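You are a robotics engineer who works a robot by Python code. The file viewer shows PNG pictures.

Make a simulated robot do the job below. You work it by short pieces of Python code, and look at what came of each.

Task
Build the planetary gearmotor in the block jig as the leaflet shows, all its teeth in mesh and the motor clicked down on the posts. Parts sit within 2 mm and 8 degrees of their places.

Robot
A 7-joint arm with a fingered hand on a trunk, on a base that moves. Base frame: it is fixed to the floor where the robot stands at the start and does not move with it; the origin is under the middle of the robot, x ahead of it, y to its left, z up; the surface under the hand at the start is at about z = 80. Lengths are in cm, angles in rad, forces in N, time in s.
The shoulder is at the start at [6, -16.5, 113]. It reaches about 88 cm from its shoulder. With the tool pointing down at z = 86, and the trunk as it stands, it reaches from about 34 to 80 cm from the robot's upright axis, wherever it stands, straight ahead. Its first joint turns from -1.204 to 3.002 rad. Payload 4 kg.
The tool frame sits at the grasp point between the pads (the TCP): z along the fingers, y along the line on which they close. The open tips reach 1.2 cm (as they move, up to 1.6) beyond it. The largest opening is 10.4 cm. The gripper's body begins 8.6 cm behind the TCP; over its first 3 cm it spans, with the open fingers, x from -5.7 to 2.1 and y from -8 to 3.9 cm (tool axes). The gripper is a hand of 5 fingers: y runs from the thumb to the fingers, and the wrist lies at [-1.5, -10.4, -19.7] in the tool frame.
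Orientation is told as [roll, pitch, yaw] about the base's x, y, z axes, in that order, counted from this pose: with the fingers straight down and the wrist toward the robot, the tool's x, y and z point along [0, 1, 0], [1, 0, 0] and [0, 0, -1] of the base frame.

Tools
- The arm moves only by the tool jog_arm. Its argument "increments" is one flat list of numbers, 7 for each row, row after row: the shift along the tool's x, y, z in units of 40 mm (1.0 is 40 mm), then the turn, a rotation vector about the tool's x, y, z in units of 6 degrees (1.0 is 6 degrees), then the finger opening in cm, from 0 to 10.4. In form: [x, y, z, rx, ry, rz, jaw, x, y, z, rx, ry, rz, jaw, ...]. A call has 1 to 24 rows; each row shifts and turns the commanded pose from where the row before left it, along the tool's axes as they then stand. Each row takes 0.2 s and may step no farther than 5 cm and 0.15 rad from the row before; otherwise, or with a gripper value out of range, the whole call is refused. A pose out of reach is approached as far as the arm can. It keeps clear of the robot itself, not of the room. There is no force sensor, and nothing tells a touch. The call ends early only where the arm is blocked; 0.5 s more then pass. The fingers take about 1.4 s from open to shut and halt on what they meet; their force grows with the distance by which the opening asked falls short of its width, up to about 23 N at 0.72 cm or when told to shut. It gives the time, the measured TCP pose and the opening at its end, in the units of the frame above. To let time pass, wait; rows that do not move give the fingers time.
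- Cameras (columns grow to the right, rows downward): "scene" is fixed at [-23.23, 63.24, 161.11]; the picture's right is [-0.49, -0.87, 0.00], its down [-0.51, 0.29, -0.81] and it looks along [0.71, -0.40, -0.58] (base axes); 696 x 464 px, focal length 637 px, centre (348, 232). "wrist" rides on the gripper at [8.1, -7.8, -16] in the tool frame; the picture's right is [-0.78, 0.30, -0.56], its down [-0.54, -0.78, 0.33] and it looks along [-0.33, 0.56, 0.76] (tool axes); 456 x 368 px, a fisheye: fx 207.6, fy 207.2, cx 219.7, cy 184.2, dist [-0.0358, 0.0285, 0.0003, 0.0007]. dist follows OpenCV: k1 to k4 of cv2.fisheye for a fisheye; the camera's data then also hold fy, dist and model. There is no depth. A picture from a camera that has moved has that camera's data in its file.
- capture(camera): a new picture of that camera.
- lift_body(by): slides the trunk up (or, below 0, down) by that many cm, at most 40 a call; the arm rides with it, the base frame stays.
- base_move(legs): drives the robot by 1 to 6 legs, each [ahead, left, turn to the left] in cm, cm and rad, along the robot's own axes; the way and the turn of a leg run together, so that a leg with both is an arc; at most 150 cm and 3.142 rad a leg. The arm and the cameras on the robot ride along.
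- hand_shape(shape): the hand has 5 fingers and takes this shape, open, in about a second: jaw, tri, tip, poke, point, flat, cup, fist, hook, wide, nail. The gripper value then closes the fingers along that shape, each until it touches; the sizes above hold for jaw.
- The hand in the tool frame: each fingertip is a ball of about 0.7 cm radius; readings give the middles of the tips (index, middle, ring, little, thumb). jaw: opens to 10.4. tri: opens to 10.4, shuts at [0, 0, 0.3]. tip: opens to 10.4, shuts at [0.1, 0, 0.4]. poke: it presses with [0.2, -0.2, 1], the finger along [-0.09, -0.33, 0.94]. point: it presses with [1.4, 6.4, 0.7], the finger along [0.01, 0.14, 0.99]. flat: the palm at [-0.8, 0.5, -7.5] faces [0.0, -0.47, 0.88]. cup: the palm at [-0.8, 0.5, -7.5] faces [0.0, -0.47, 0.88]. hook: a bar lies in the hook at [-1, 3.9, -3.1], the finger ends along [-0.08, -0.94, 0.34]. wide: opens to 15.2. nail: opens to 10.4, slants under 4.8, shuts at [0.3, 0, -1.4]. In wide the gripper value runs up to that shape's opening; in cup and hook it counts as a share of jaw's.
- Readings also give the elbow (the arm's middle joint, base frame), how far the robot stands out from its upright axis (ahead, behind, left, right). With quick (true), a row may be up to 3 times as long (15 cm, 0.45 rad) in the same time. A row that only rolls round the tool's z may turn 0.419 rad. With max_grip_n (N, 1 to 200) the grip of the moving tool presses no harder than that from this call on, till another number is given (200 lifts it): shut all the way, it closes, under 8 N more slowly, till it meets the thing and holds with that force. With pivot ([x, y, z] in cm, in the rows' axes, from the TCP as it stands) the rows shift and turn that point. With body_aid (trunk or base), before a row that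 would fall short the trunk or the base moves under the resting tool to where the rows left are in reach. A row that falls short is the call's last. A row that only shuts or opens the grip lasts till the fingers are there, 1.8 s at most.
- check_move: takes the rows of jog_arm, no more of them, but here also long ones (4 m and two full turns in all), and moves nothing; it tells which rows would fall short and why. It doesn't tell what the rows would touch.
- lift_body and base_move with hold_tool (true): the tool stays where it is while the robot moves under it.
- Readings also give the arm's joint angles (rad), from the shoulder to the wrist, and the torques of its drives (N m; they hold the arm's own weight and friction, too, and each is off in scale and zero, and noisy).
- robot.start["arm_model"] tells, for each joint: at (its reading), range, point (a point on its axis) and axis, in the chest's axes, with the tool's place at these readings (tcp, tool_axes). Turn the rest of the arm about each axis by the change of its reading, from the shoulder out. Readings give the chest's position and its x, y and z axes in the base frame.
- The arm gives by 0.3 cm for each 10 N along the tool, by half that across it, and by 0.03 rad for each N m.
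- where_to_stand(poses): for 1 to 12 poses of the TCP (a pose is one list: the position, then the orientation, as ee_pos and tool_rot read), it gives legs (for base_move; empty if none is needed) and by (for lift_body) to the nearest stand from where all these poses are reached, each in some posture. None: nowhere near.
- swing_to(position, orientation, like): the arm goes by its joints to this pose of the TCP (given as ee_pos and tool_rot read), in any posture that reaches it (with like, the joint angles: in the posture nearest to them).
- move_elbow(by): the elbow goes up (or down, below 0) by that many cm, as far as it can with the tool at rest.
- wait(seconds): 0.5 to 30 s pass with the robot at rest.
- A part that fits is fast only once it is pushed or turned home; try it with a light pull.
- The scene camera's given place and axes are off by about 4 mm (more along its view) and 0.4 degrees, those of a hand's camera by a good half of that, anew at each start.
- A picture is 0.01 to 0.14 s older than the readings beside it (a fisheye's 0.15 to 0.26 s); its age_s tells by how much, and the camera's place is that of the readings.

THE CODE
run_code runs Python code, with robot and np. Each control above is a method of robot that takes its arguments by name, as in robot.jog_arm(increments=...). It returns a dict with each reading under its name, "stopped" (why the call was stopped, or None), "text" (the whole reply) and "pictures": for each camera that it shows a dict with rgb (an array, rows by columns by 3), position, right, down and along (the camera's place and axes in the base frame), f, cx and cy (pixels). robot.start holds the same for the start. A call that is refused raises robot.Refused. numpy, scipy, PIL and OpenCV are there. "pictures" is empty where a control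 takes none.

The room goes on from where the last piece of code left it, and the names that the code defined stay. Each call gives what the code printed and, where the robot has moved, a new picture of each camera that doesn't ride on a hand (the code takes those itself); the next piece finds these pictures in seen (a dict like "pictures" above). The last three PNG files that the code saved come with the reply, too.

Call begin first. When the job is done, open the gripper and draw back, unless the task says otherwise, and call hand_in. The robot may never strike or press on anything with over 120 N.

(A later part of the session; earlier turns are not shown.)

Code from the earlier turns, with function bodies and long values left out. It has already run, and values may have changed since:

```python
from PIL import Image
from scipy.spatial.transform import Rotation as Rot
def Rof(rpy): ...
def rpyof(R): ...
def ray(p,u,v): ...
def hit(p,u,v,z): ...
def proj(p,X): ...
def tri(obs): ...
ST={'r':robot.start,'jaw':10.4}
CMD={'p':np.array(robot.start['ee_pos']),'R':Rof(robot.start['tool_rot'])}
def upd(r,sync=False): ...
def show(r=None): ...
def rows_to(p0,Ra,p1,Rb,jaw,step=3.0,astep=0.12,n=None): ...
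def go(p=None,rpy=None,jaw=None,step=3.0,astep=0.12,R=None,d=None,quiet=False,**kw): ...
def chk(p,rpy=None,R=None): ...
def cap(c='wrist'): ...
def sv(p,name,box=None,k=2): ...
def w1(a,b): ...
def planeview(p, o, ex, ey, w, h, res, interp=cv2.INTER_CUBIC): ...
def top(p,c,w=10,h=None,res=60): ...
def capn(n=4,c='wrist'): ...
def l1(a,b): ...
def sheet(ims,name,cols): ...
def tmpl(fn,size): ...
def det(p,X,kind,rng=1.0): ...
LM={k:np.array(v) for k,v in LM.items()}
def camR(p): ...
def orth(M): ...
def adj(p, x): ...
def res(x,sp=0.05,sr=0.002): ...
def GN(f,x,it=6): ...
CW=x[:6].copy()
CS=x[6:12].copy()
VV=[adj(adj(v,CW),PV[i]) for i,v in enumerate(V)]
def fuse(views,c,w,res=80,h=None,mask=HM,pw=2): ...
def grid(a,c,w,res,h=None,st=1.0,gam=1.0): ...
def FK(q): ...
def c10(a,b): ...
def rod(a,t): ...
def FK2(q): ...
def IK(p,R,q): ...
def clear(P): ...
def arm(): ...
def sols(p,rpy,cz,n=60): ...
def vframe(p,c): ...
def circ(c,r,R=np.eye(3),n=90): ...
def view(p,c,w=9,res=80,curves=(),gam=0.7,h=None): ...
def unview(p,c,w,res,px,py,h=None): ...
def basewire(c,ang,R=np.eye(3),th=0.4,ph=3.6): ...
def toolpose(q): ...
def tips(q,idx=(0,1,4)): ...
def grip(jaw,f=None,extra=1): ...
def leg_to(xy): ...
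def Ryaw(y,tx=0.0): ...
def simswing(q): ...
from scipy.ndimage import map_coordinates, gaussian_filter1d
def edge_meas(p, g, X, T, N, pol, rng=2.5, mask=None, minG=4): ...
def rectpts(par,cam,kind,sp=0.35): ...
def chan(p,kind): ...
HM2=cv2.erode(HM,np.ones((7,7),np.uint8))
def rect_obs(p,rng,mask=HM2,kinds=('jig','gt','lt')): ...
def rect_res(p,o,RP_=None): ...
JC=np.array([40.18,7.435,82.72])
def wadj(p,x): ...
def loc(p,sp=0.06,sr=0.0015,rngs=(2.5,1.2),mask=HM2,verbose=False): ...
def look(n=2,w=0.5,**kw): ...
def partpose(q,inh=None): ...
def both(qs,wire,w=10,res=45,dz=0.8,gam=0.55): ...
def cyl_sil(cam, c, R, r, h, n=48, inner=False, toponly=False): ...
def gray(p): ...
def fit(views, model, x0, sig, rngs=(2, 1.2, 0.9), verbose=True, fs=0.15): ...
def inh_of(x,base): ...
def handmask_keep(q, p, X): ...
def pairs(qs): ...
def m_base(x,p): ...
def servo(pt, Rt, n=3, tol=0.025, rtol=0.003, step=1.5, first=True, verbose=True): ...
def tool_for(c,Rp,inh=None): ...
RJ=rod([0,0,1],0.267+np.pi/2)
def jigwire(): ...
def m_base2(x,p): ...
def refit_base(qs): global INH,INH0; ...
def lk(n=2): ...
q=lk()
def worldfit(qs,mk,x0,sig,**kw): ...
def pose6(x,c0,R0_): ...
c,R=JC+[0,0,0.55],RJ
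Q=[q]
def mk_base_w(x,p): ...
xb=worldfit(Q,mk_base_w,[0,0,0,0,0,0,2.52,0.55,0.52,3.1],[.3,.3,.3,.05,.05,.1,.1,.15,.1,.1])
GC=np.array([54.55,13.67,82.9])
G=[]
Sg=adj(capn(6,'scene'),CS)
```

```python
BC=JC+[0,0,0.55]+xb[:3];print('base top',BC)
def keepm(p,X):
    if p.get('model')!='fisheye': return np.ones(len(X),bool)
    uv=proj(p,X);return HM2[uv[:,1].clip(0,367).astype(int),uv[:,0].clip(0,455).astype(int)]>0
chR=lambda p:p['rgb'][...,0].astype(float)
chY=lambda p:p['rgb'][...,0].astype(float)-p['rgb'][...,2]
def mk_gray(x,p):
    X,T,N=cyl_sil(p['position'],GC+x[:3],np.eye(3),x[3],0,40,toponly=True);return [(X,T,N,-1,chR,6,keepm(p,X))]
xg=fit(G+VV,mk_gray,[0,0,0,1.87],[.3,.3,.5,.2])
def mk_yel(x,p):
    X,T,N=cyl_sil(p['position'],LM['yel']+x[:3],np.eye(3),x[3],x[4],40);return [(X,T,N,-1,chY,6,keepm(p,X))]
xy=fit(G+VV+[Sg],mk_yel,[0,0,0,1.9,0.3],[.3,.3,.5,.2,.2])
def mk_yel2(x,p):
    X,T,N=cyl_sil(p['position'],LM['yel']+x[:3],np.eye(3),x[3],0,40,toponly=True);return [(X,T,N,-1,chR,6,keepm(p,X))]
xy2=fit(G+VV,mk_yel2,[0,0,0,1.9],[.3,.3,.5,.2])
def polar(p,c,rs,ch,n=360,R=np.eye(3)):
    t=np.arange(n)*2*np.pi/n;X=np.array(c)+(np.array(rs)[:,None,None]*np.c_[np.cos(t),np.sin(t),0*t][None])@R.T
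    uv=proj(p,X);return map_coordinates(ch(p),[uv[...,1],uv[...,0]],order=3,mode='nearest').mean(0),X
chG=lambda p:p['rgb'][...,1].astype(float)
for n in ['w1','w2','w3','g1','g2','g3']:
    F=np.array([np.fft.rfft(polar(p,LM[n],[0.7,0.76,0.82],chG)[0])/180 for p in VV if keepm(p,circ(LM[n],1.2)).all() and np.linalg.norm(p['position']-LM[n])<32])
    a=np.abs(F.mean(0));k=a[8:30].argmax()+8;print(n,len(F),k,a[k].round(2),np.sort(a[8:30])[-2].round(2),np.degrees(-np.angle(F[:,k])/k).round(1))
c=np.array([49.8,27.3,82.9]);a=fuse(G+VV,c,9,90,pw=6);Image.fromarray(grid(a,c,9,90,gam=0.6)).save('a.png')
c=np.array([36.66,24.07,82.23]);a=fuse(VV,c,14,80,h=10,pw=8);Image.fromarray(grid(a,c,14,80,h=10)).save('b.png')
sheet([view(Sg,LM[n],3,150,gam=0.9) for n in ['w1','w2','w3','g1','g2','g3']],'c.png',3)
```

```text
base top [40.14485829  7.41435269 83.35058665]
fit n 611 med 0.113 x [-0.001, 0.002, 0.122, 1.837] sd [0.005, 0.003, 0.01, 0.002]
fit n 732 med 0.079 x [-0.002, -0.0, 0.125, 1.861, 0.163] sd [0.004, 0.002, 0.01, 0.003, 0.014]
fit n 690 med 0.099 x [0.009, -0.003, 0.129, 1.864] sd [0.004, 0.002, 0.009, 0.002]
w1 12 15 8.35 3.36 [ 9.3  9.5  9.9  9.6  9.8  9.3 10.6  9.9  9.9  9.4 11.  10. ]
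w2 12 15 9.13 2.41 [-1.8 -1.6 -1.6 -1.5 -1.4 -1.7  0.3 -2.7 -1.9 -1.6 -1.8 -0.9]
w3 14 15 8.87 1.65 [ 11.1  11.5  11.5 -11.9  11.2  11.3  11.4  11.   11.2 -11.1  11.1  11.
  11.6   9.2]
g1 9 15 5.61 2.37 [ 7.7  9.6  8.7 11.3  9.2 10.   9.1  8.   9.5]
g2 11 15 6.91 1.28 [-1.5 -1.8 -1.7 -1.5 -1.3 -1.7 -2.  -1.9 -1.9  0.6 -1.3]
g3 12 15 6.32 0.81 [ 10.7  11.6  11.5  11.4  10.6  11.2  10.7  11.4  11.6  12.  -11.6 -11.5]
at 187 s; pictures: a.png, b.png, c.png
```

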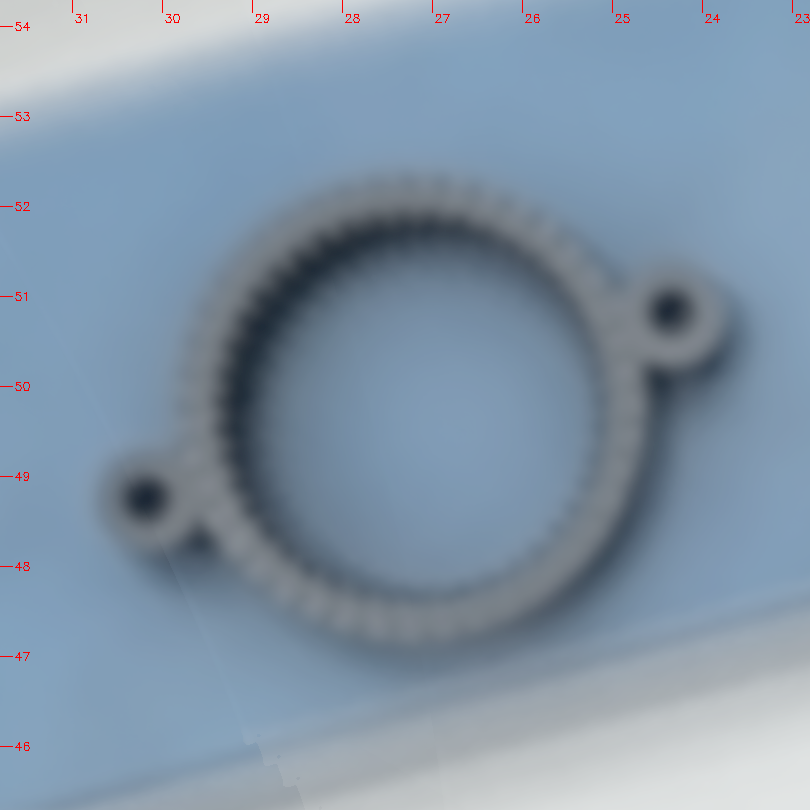

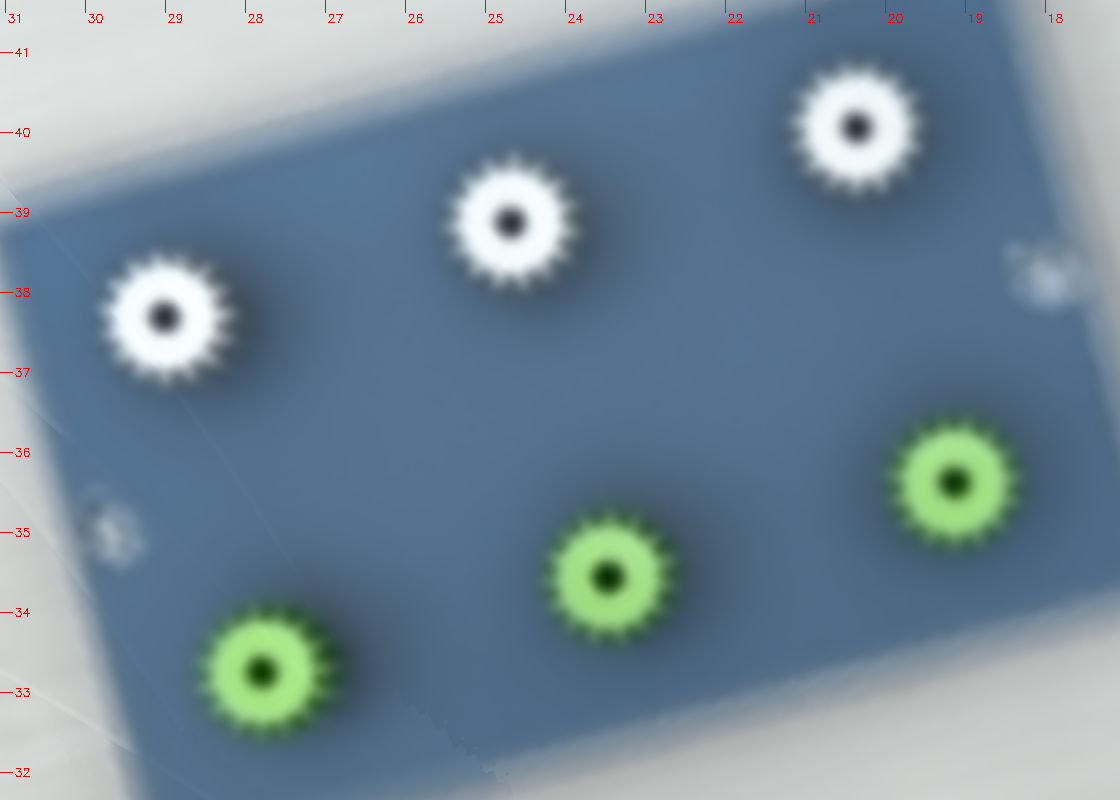

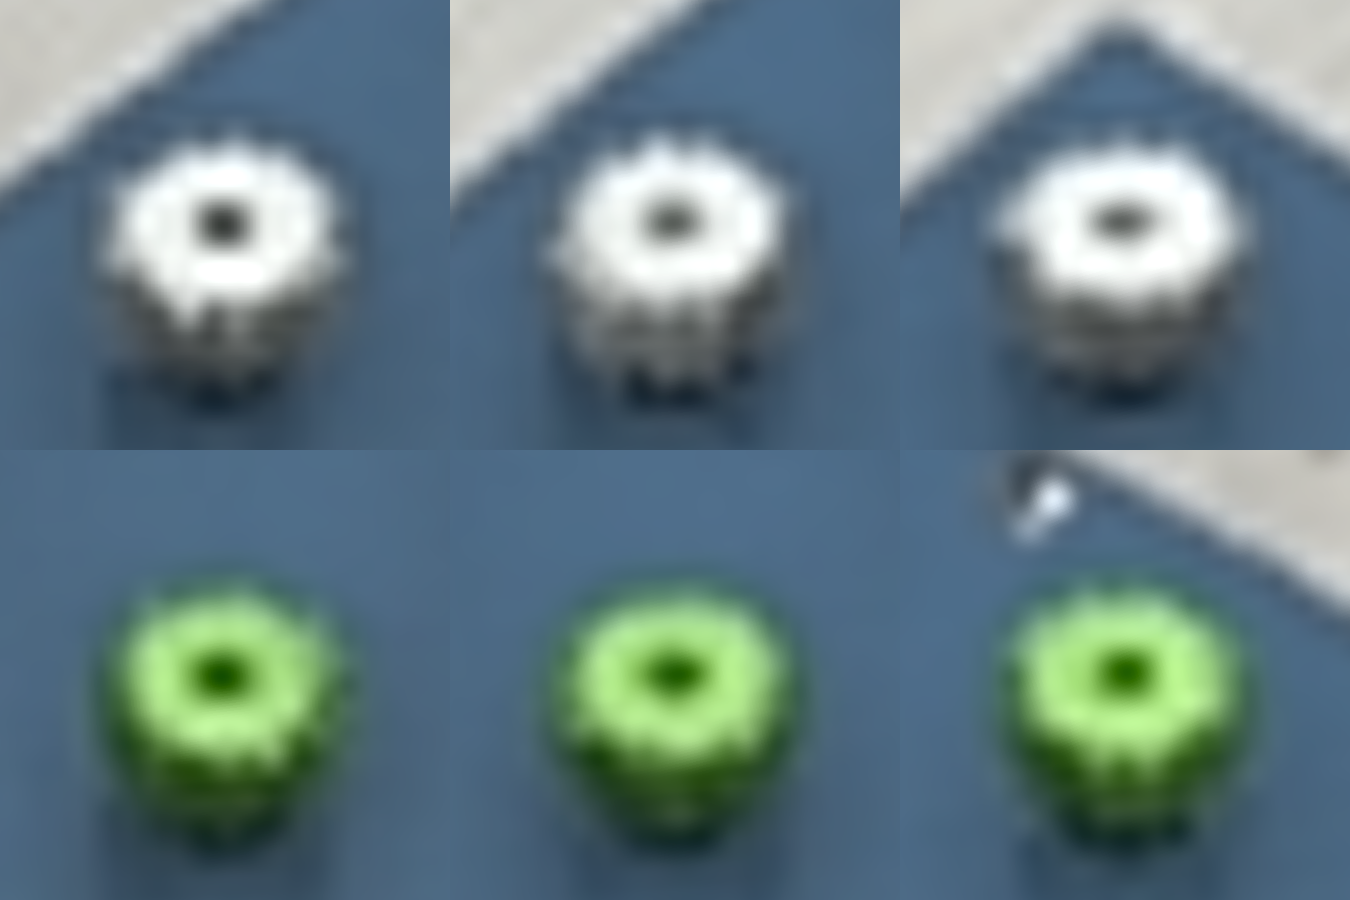

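```python
GC=GC+xg[:3];YC=LM['yel']+xy2[:3];print(GC,YC)
def pinphase(ps,c,R=np.eye(3),hs=(0.1,0.25,0.4),ch=gray):
    F=0
    for p in ps:
        for h in hs:
            a=polar(p,np.array(c)+h*R[:,2],[1.3,1.35,1.4],ch,360,R)[0];d=np.abs(a-np.median(a)) if False else np.abs(a-gaussian_filter1d(a,20,mode='wrap'));F=F+d
    F=F.reshape(3,120).sum(0);F=gaussian_filter1d(F,4,mode='wrap');return F.argmax()
print('gray pins',pinphase(G,GC),'yellow',pinphase(G,YC))
def carwire(c,R,r=1.85,th=0.3,ph=0.65):
    z=R[:,2];o=[circ(c,r,R),(circ(c-th*z,r,R),(0,255,0))]
    for k in range(3):
        e=c+1.35*R@[np.cos(k*2*np.pi/3),np.sin(k*2*np.pi/3),0];o+=[circ(e,0.15,R,16),np.array([e,e+ph*z])]
    return o
RG0=rod([0,0,1],np.radians(15.3))
sheet([view(p,GC,6,75,carwire(GC,RG0),gam=0.8) for p in G+[Sg]],'b.png',4)
BIAS={'p':np.zeros(3),'R':np.eye(3)}
Rg=Ryaw(0.79,-0.015)
go([GC[0],GC[1],91],R=Rg,jaw=5.2,quiet=True)
q=servo([GC[0],GC[1],85.5],Rg,n=1,tol=0.05,rtol=0.01)
q=servo([GC[0],GC[1],83.25],Rg,n=3,tol=0.05,rtol=0.01,step=0.7);q['S']=adj(capn(3,'scene'),CS)
print(ST['r']['fingertips'])
sheet([view(p,GC,10,75,carwire(GC,RG0)+(tips(q) if p is q else []),gam=0.8) for p in (q,q['S'])],'a.png',2)
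```

```text
[54.54918559 13.67216786 83.02247861] [52.87714252 19.77085481 82.94384604]
gray pins 15 yellow 53
  err [-0.107 -0.083  0.024] [-0.003  -0.0026 -0.0029]
  err [-0.1    0.046 -0.019] [-0.0007  0.0053  0.006 ]
  err [-0.012 -0.002  0.159] [-0.0012  0.0028 -0.0037]
  err [ 0.046  0.012 -0.049] [ 0.0064 -0.0041 -0.003 ]
[[0.75, 3.3, 0.47], [-0.91, 3.28, 0.38], [-2.55, -0.75, -5.49], [-3.52, -0.89, -6.12], [0.01, -3.45, 0.31]]
at 194 s; pictures: scene, b.png, a.png
```

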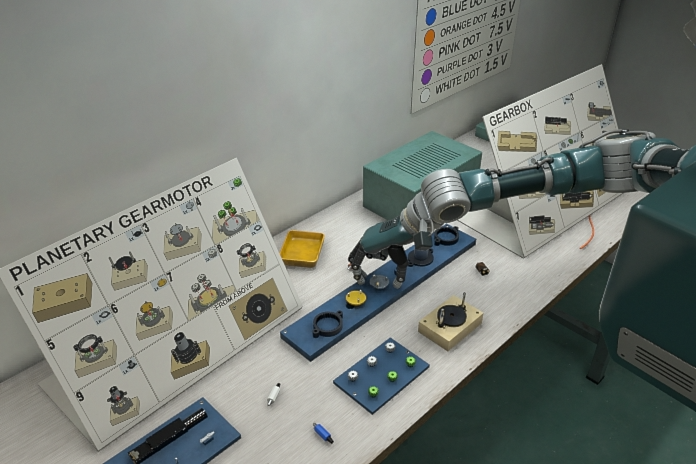

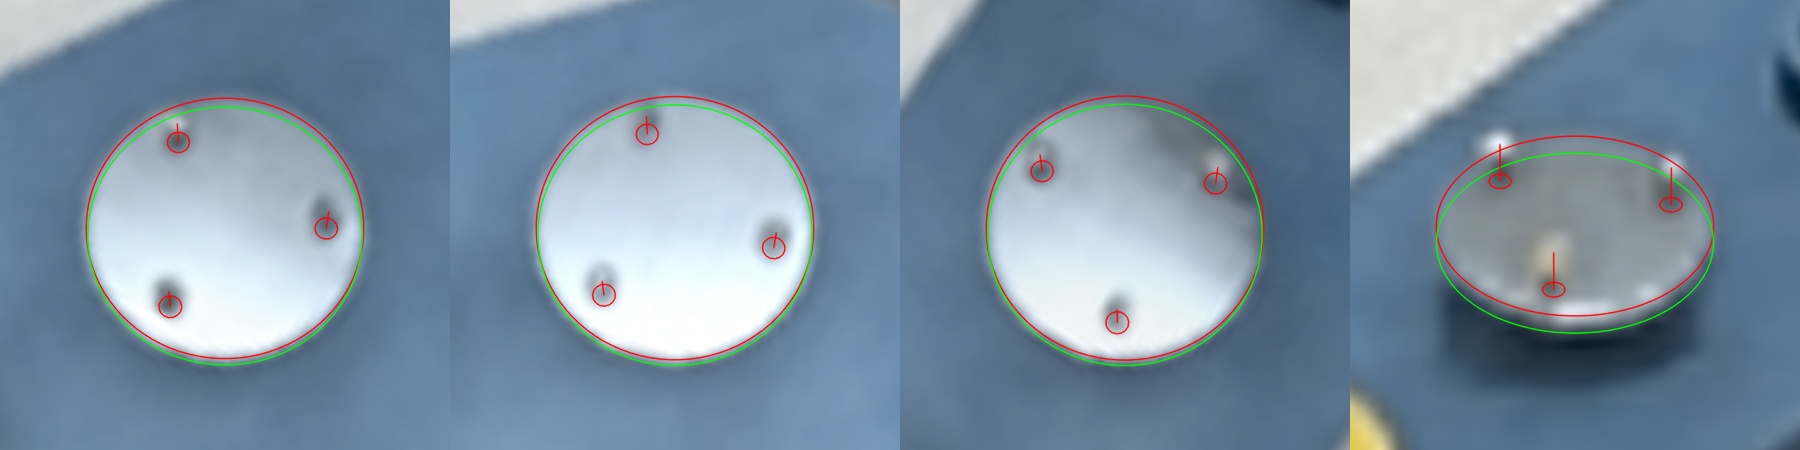

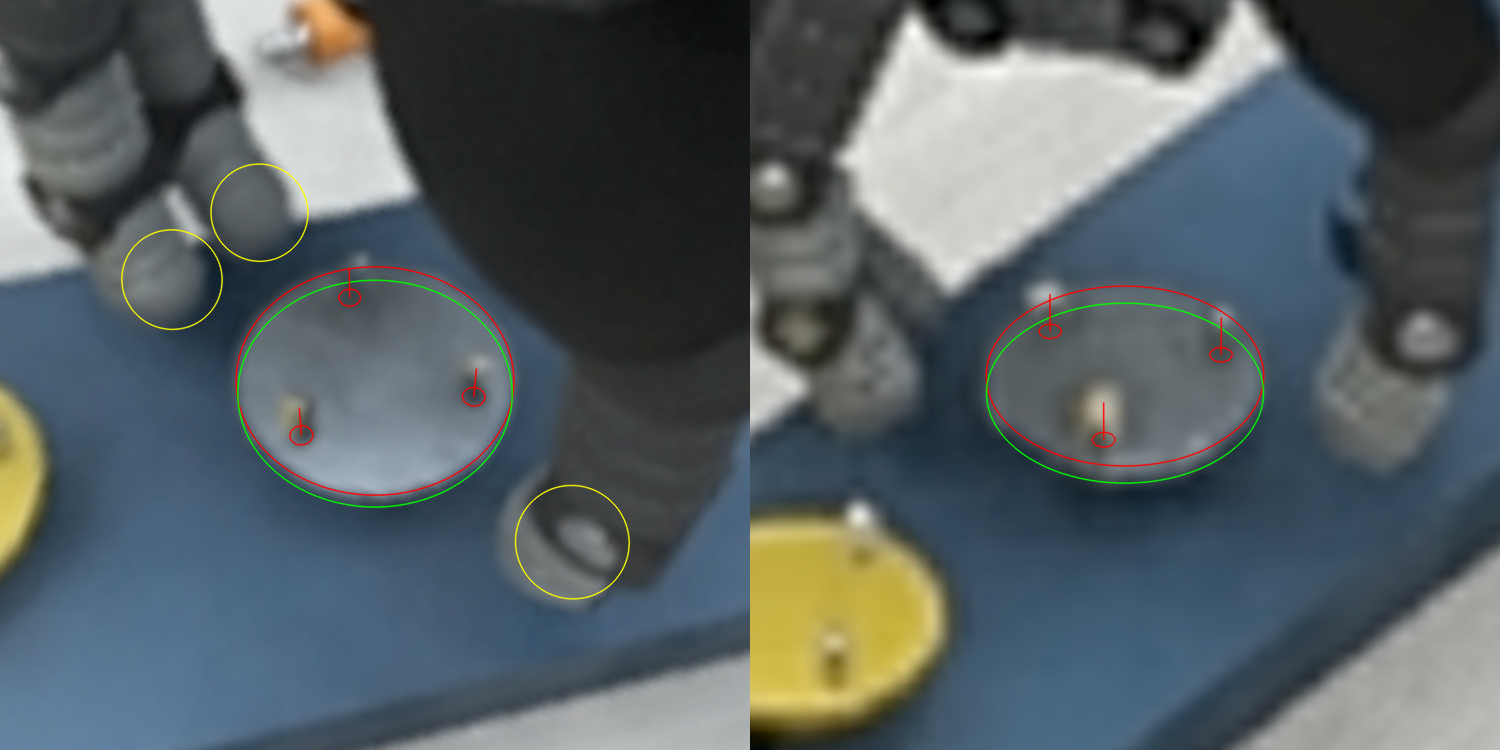

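```python
grip(4.2);grip(0,5,3)
q0=lk();t,R=toolpose(q0);INH={'p':R.T@(GC-t),'R':R.T@RG0};print(INH['p'])
go(d=[0,0,1.0],step=0.35);q1=lk()
go(d=[0,0,3.5],step=0.5);q2=lk();print(ST['r']['fingertips'])
sheet(both([q0,q1,q2],carwire,w=9,res=65,dz=0,gam=0.8),'a.png',3)
```

```text
w 4.23 [[0.76, 2.8, 0.42], [-0.9, 2.83, 0.37], [-2.55, -0.75, -5.49], [-3.75, -0.85, -6.11], [0.07, -2.92, 0.29]] None
w 3.06 [[0.78, 2.16, 0.38], [-0.8, 2.31, 0.47], [-2.56, -0.61, -6.21], [-3.6, -0.66, -6.7], [0.05, -2.13, 0.29]] None
[-0.04011297  0.01591894  0.36913501]
t 198.3 pos [54.27, 13.62, 84.44] rot [0.0, -0.008, 0.784] w 2.45 stop None | cmd [54.33 13.63 84.41] [ 0.    -0.008  0.789]
t 201.3 pos [54.28, 13.59, 87.78] rot [0.0, -0.009, 0.785] w 0.16 stop None | cmd [54.33 13.63 87.91] [ 0.    -0.008  0.789]
[[0.87, 0.35, 0.35], [-0.89, 1.11, 0.32], [-2.55, -0.56, -6.35], [-3.71, -0.64, -6.89], [-0.07, -0.38, 0.2]]
at 202 s; pictures: scene, a.png
```

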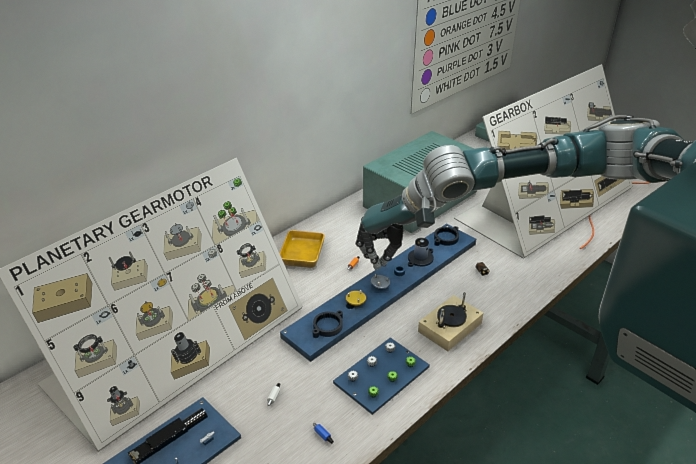

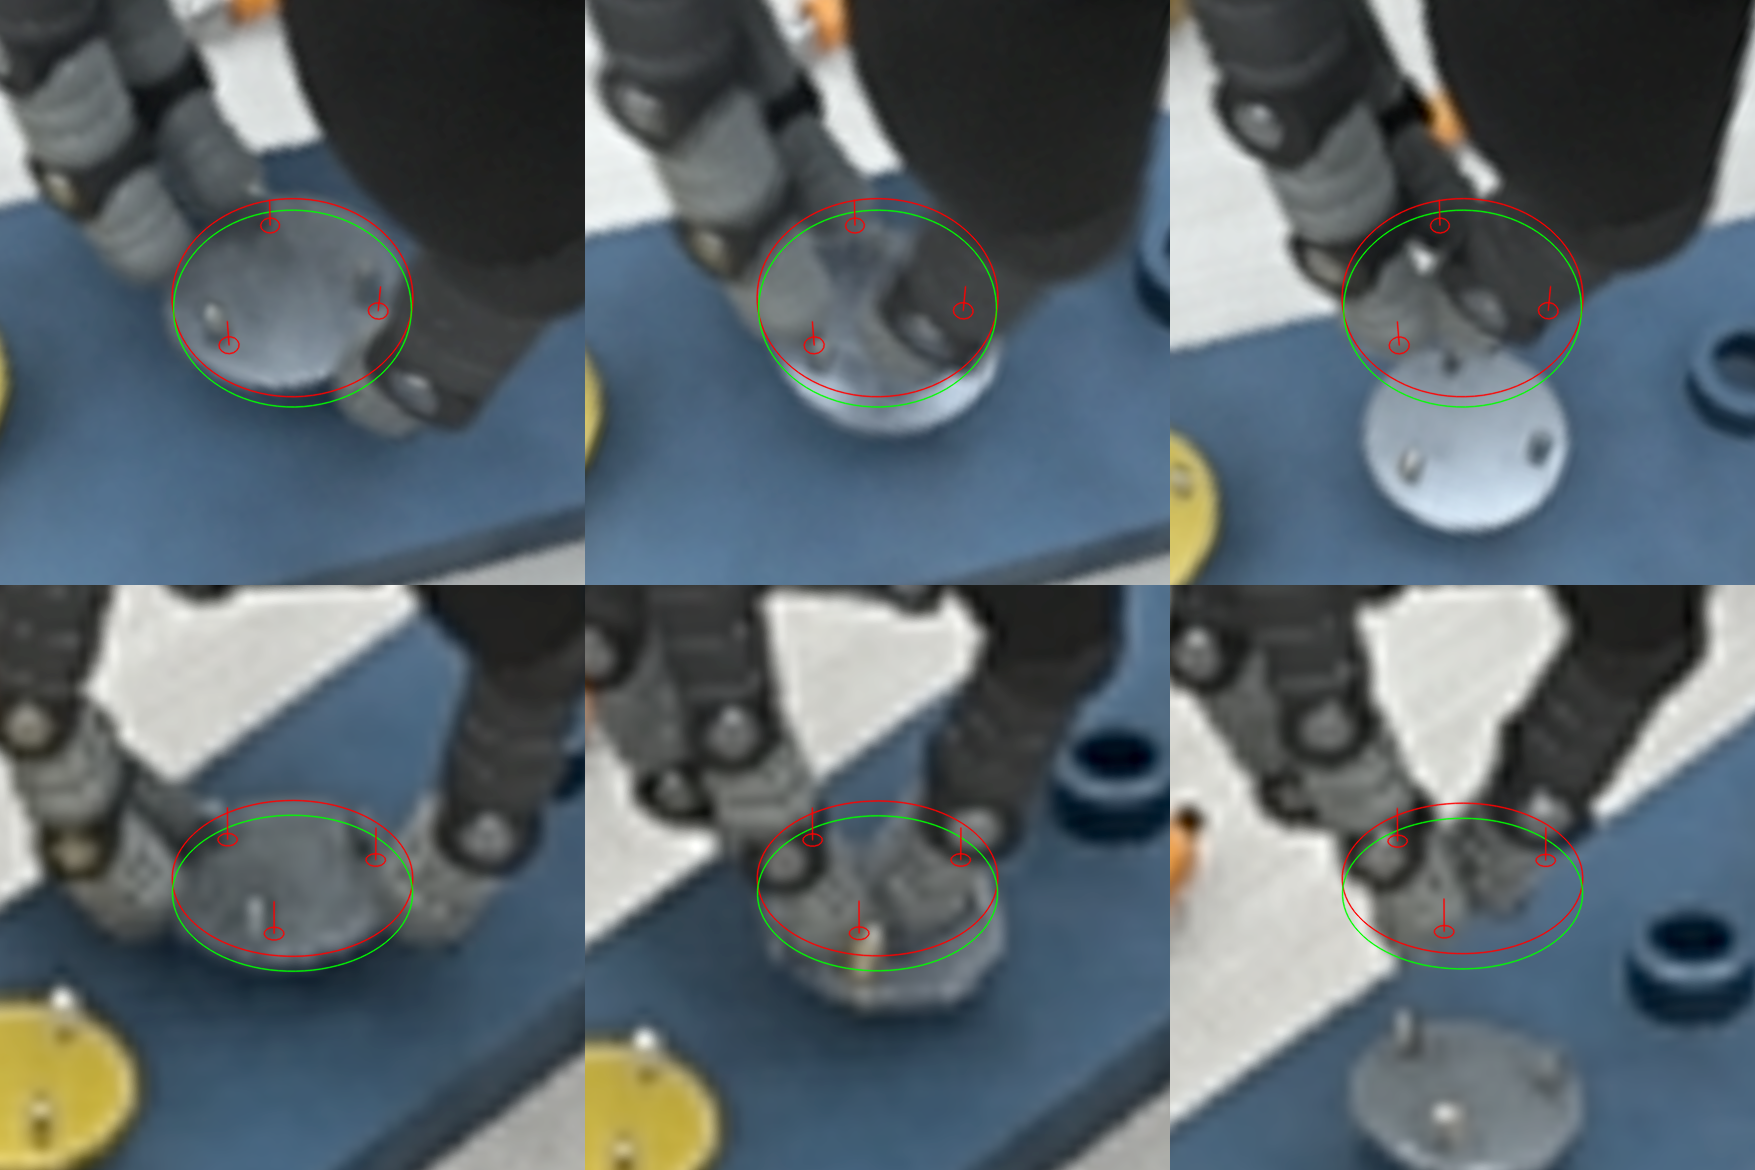

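```python
grip(5.0)
G=[]
for pp,yw in (([56,10,90],0.267),([58,14,90],0.8)):
    go(pp,[0,0,yw],quiet=True);G.append(lk())
def mk_gray(x,p):
    X,T,N=cyl_sil(p['position'],GC+x[:3],np.eye(3),1.837,0,40,toponly=True);return [(X,T,N,-1,chR,6,keepm(p,X))]
xg=fit(G,mk_gray,[0,0,0],[.3,.3,.03]);GC=GC+xg[:3];ph=pinphase(G,GC);print(GC,ph)
RG0=rod([0,0,1],np.radians(ph))
Rg=Ryaw(0.79,-0.015)
go([GC[0],GC[1],88],R=Rg,jaw=4.8,quiet=True)
gp=GC-Rg@[0,0.03,0]
q=servo([gp[0],gp[1],84.5],Rg,n=1,tol=0.05,rtol=0.01)
q=servo([gp[0],gp[1],83.03],Rg,n=4,tol=0.05,rtol=0.01,step=0.7)
grip(4.0);grip(0,5,3)
q0=lk();t,R=toolpose(q0);INH={'p':R.T@(GC-t),'R':R.T@RG0};print(t,INH['p'])
go(d=[0,0,0.4],step=0.2);q1=lk();print(toolpose(q1)[0],ST['r']['fingertips'])
sheet(both([q0,q1],carwire,w=9,res=75,dz=0,gam=0.8),'a.png',2)
```

```text
w 5.02 [[0.85, 3.23, 0.42], [-0.93, 3.22, 0.29], [-2.43, -0.72, -5.65], [-3.61, -0.78, -6.16], [0.0, -3.3, 0.32]] None
fit n 79 med 0.156 x [-0.089, -0.127, -0.006] sd [0.011, 0.007, 0.026]
[54.46018042 13.54533047 83.0165802 ] 11
  err [-0.022  0.218  0.08 ] [-0.0028  0.0004  0.0069]
  err [ 0.043 -0.106 -0.046] [-0.0034 -0.0004 -0.0017]
  err [0.017 0.029 0.087] [-0.0037 -0.0004 -0.0017]
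  err [ 0.018 -0.044 -0.007] [ 0.0073  0.0033 -0.0013]
w 4.0 [[0.88, 2.67, 0.35], [-0.9, 2.78, 0.46], [-2.49, -0.68, -5.61], [-3.51, -0.81, -6.19], [0.09, -2.83, 0.24]] None
w 3.13 [[0.93, 2.05, 0.35], [-0.87, 2.32, 0.38], [-2.47, -0.48, -6.09], [-3.62, -0.7, -6.56], [-0.05, -2.47, 0.25]] None
[54.41232172 13.57296907 83.03730438] [-0.0533188   0.01372402  0.02127431]
t 218.1 pos [54.37, 13.36, 83.55] rot [-0.005, -0.011, 0.789] w 3.12 stop None | cmd [54.3  13.64 83.67] [-0.005 -0.008  0.79 ]
[54.41060465 13.56851914 83.46685896] [[0.93, 2.05, 0.35], [-0.87, 2.32, 0.38], [-2.47, -0.48, -6.09], [-3.6, -0.69, -6.68], [-0.05, -2.47, 0.25]]
at 219 s; pictures: scene, a.png
```

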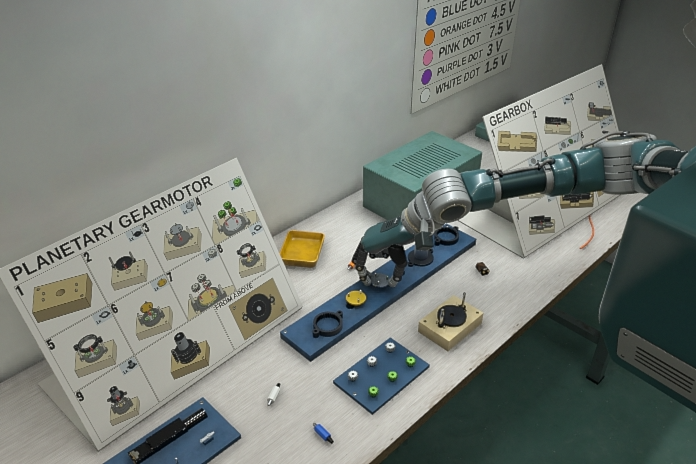

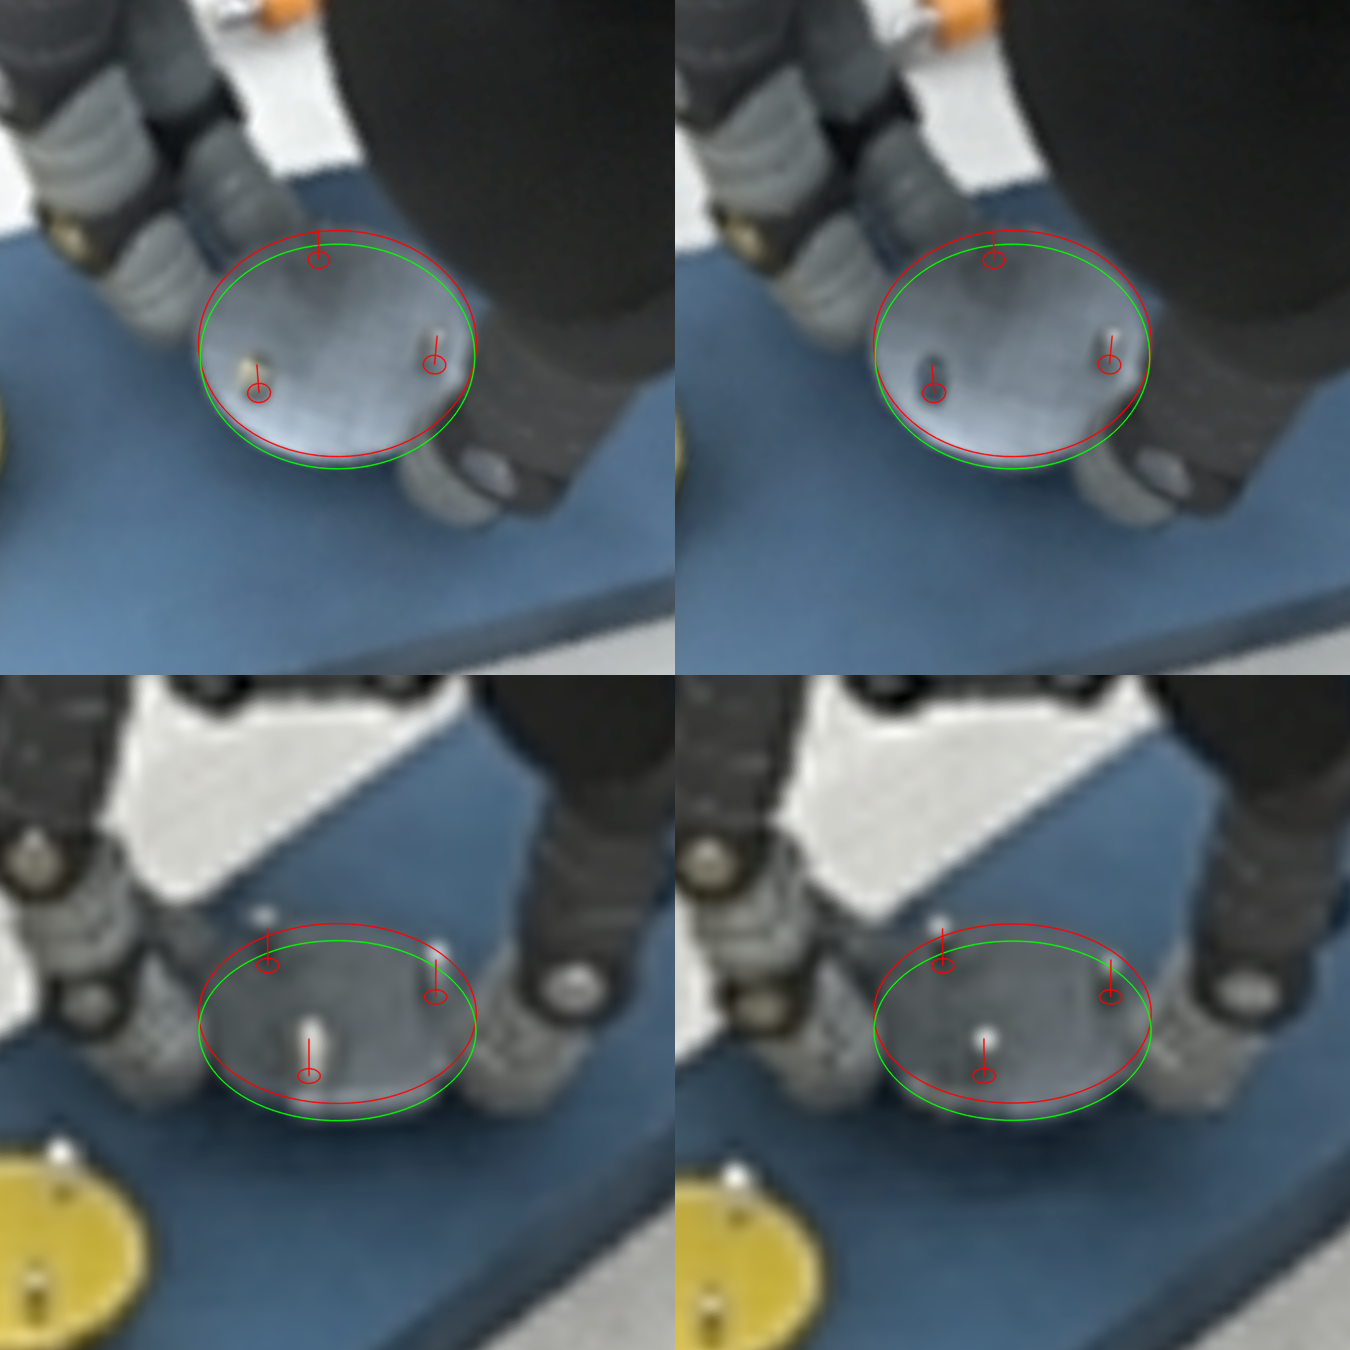

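```python
for i in range(5):
    r=go(d=[0,0,0.7],step=0.35,quiet=True);print(r['width'],end=' ')
    if r['width']<2.8: break
q1=lk()
if r['width']>2.8:
    go(d=[0,0,4],step=1);
    go([42,12,118],R=Ryaw(0.6,-0.015),step=2.5);arm()
    q2=adj(capn(2),CW);q2['S']=adj(capn(6,'scene'),CS)
    sheet(both([q1,q2],carwire,w=9,res=75,dz=0,gam=0.8),'a.png',2)
```

```text
3.12 3.12 3.12 3.12 3.12 t 224.6 pos [54.22, 13.44, 91.16] rot [-0.005, -0.011, 0.791] w 3.12 stop None | cmd [54.3  13.64 91.17] [-0.005 -0.008  0.79 ]
t 228.2 pos [41.97, 11.96, 117.88] rot [0.001, -0.013, 0.598] w 3.05 stop None | cmd [ 42.  12. 118.] [ 0.    -0.015  0.6  ]
q [1.632, 0.586, -1.061, 2.155, 1.3, -1.723, 1.08] elbow [40.0, -23.49, 123.81] wrist [ 33.6   4.9 137.6] clear leaflet/wall [30.  47.6]
at 228 s; pictures: scene, a.png
```

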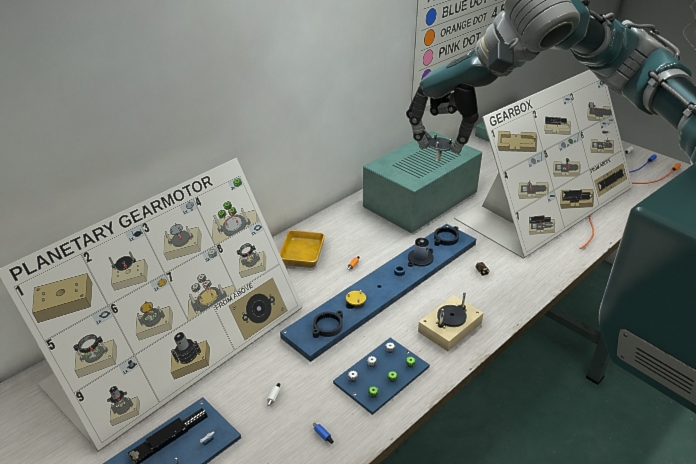

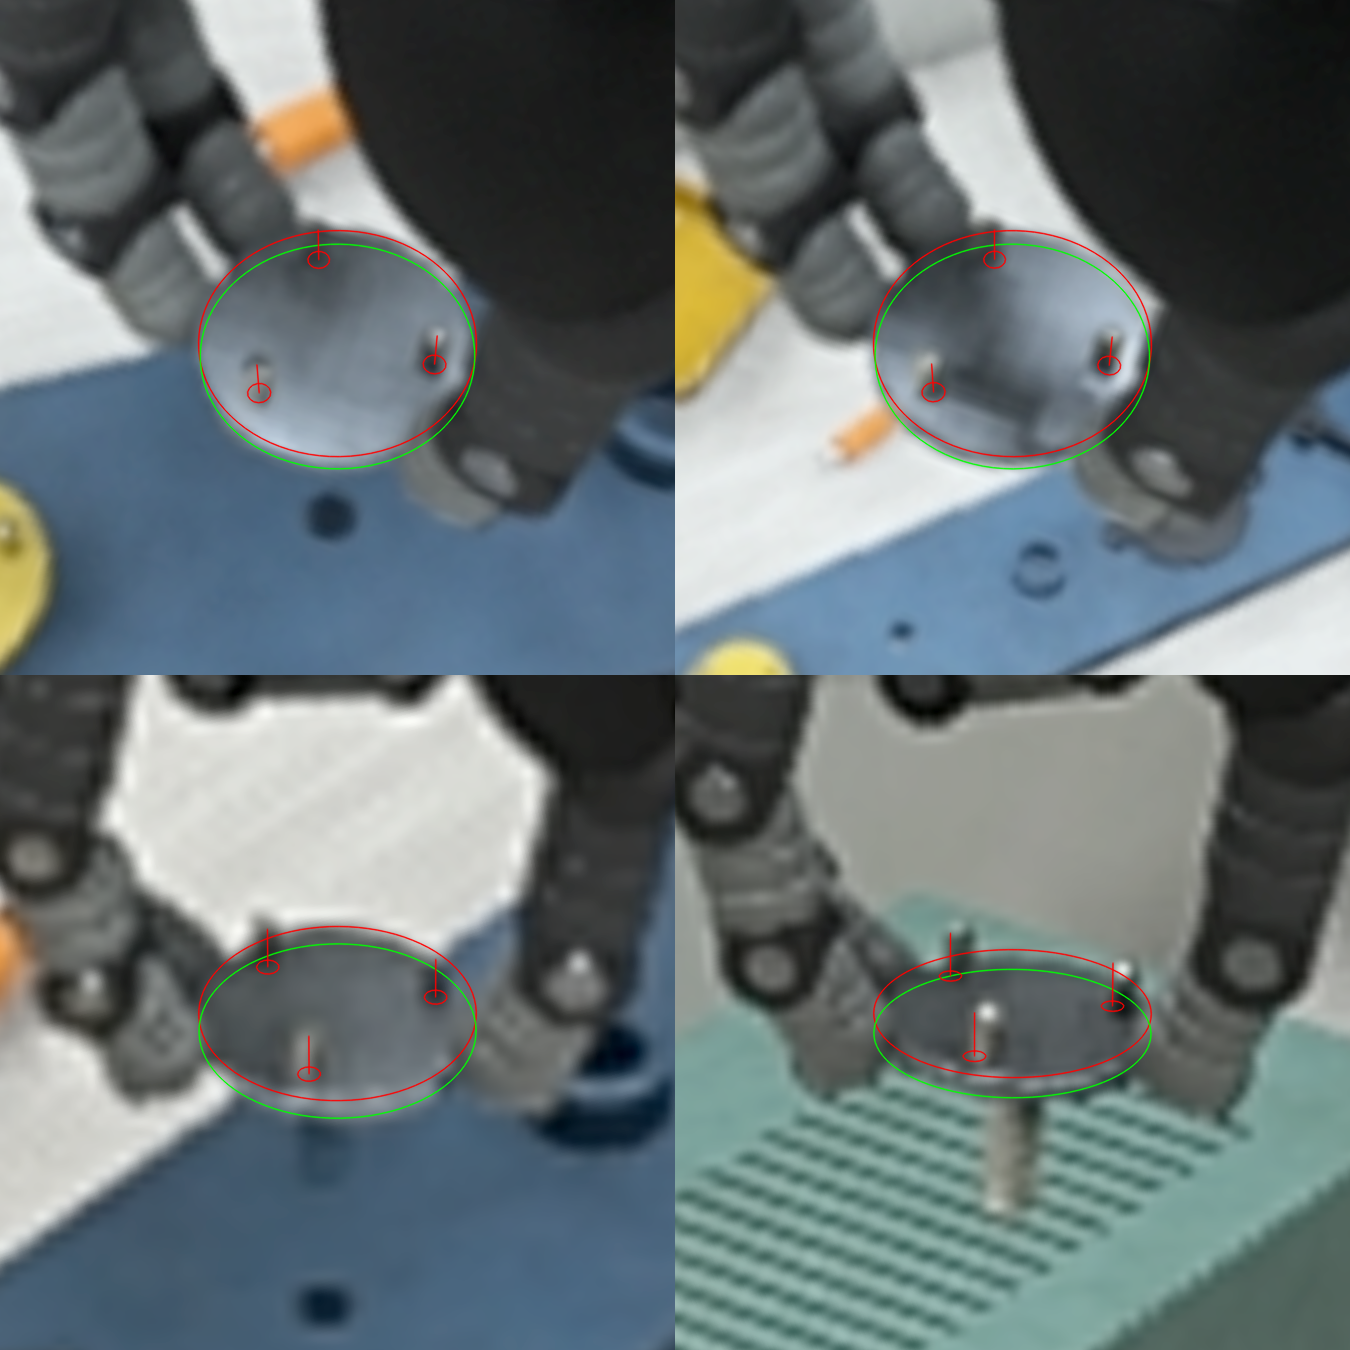

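```python
go([44,12,94],R=Ryaw(0.3,-0.015),step=2.5,quiet=True)
Q=[]
for yw in (-0.5,0.2,0.9,1.6):
    go([41,14,89.5],R=Ryaw(yw,-0.015),quiet=True);Q.append(lk(3))
def carwire2(c,R): 
    z=R[:,2];return carwire(c,R,ph=0.75)+[np.array([c-2.0*z,c-2.8*z]),circ(c-2.8*z,0.3,R,20)]
sheet(both(Q,carwire2,w=7,res=68,dz=-0.8,gam=0.8),'a.png',4)
sheet(both(Q,None,w=7,res=68,dz=-0.8,gam=0.8),'b.png',4)
```

```text
at 241 s; pictures: scene, a.png, b.png
```

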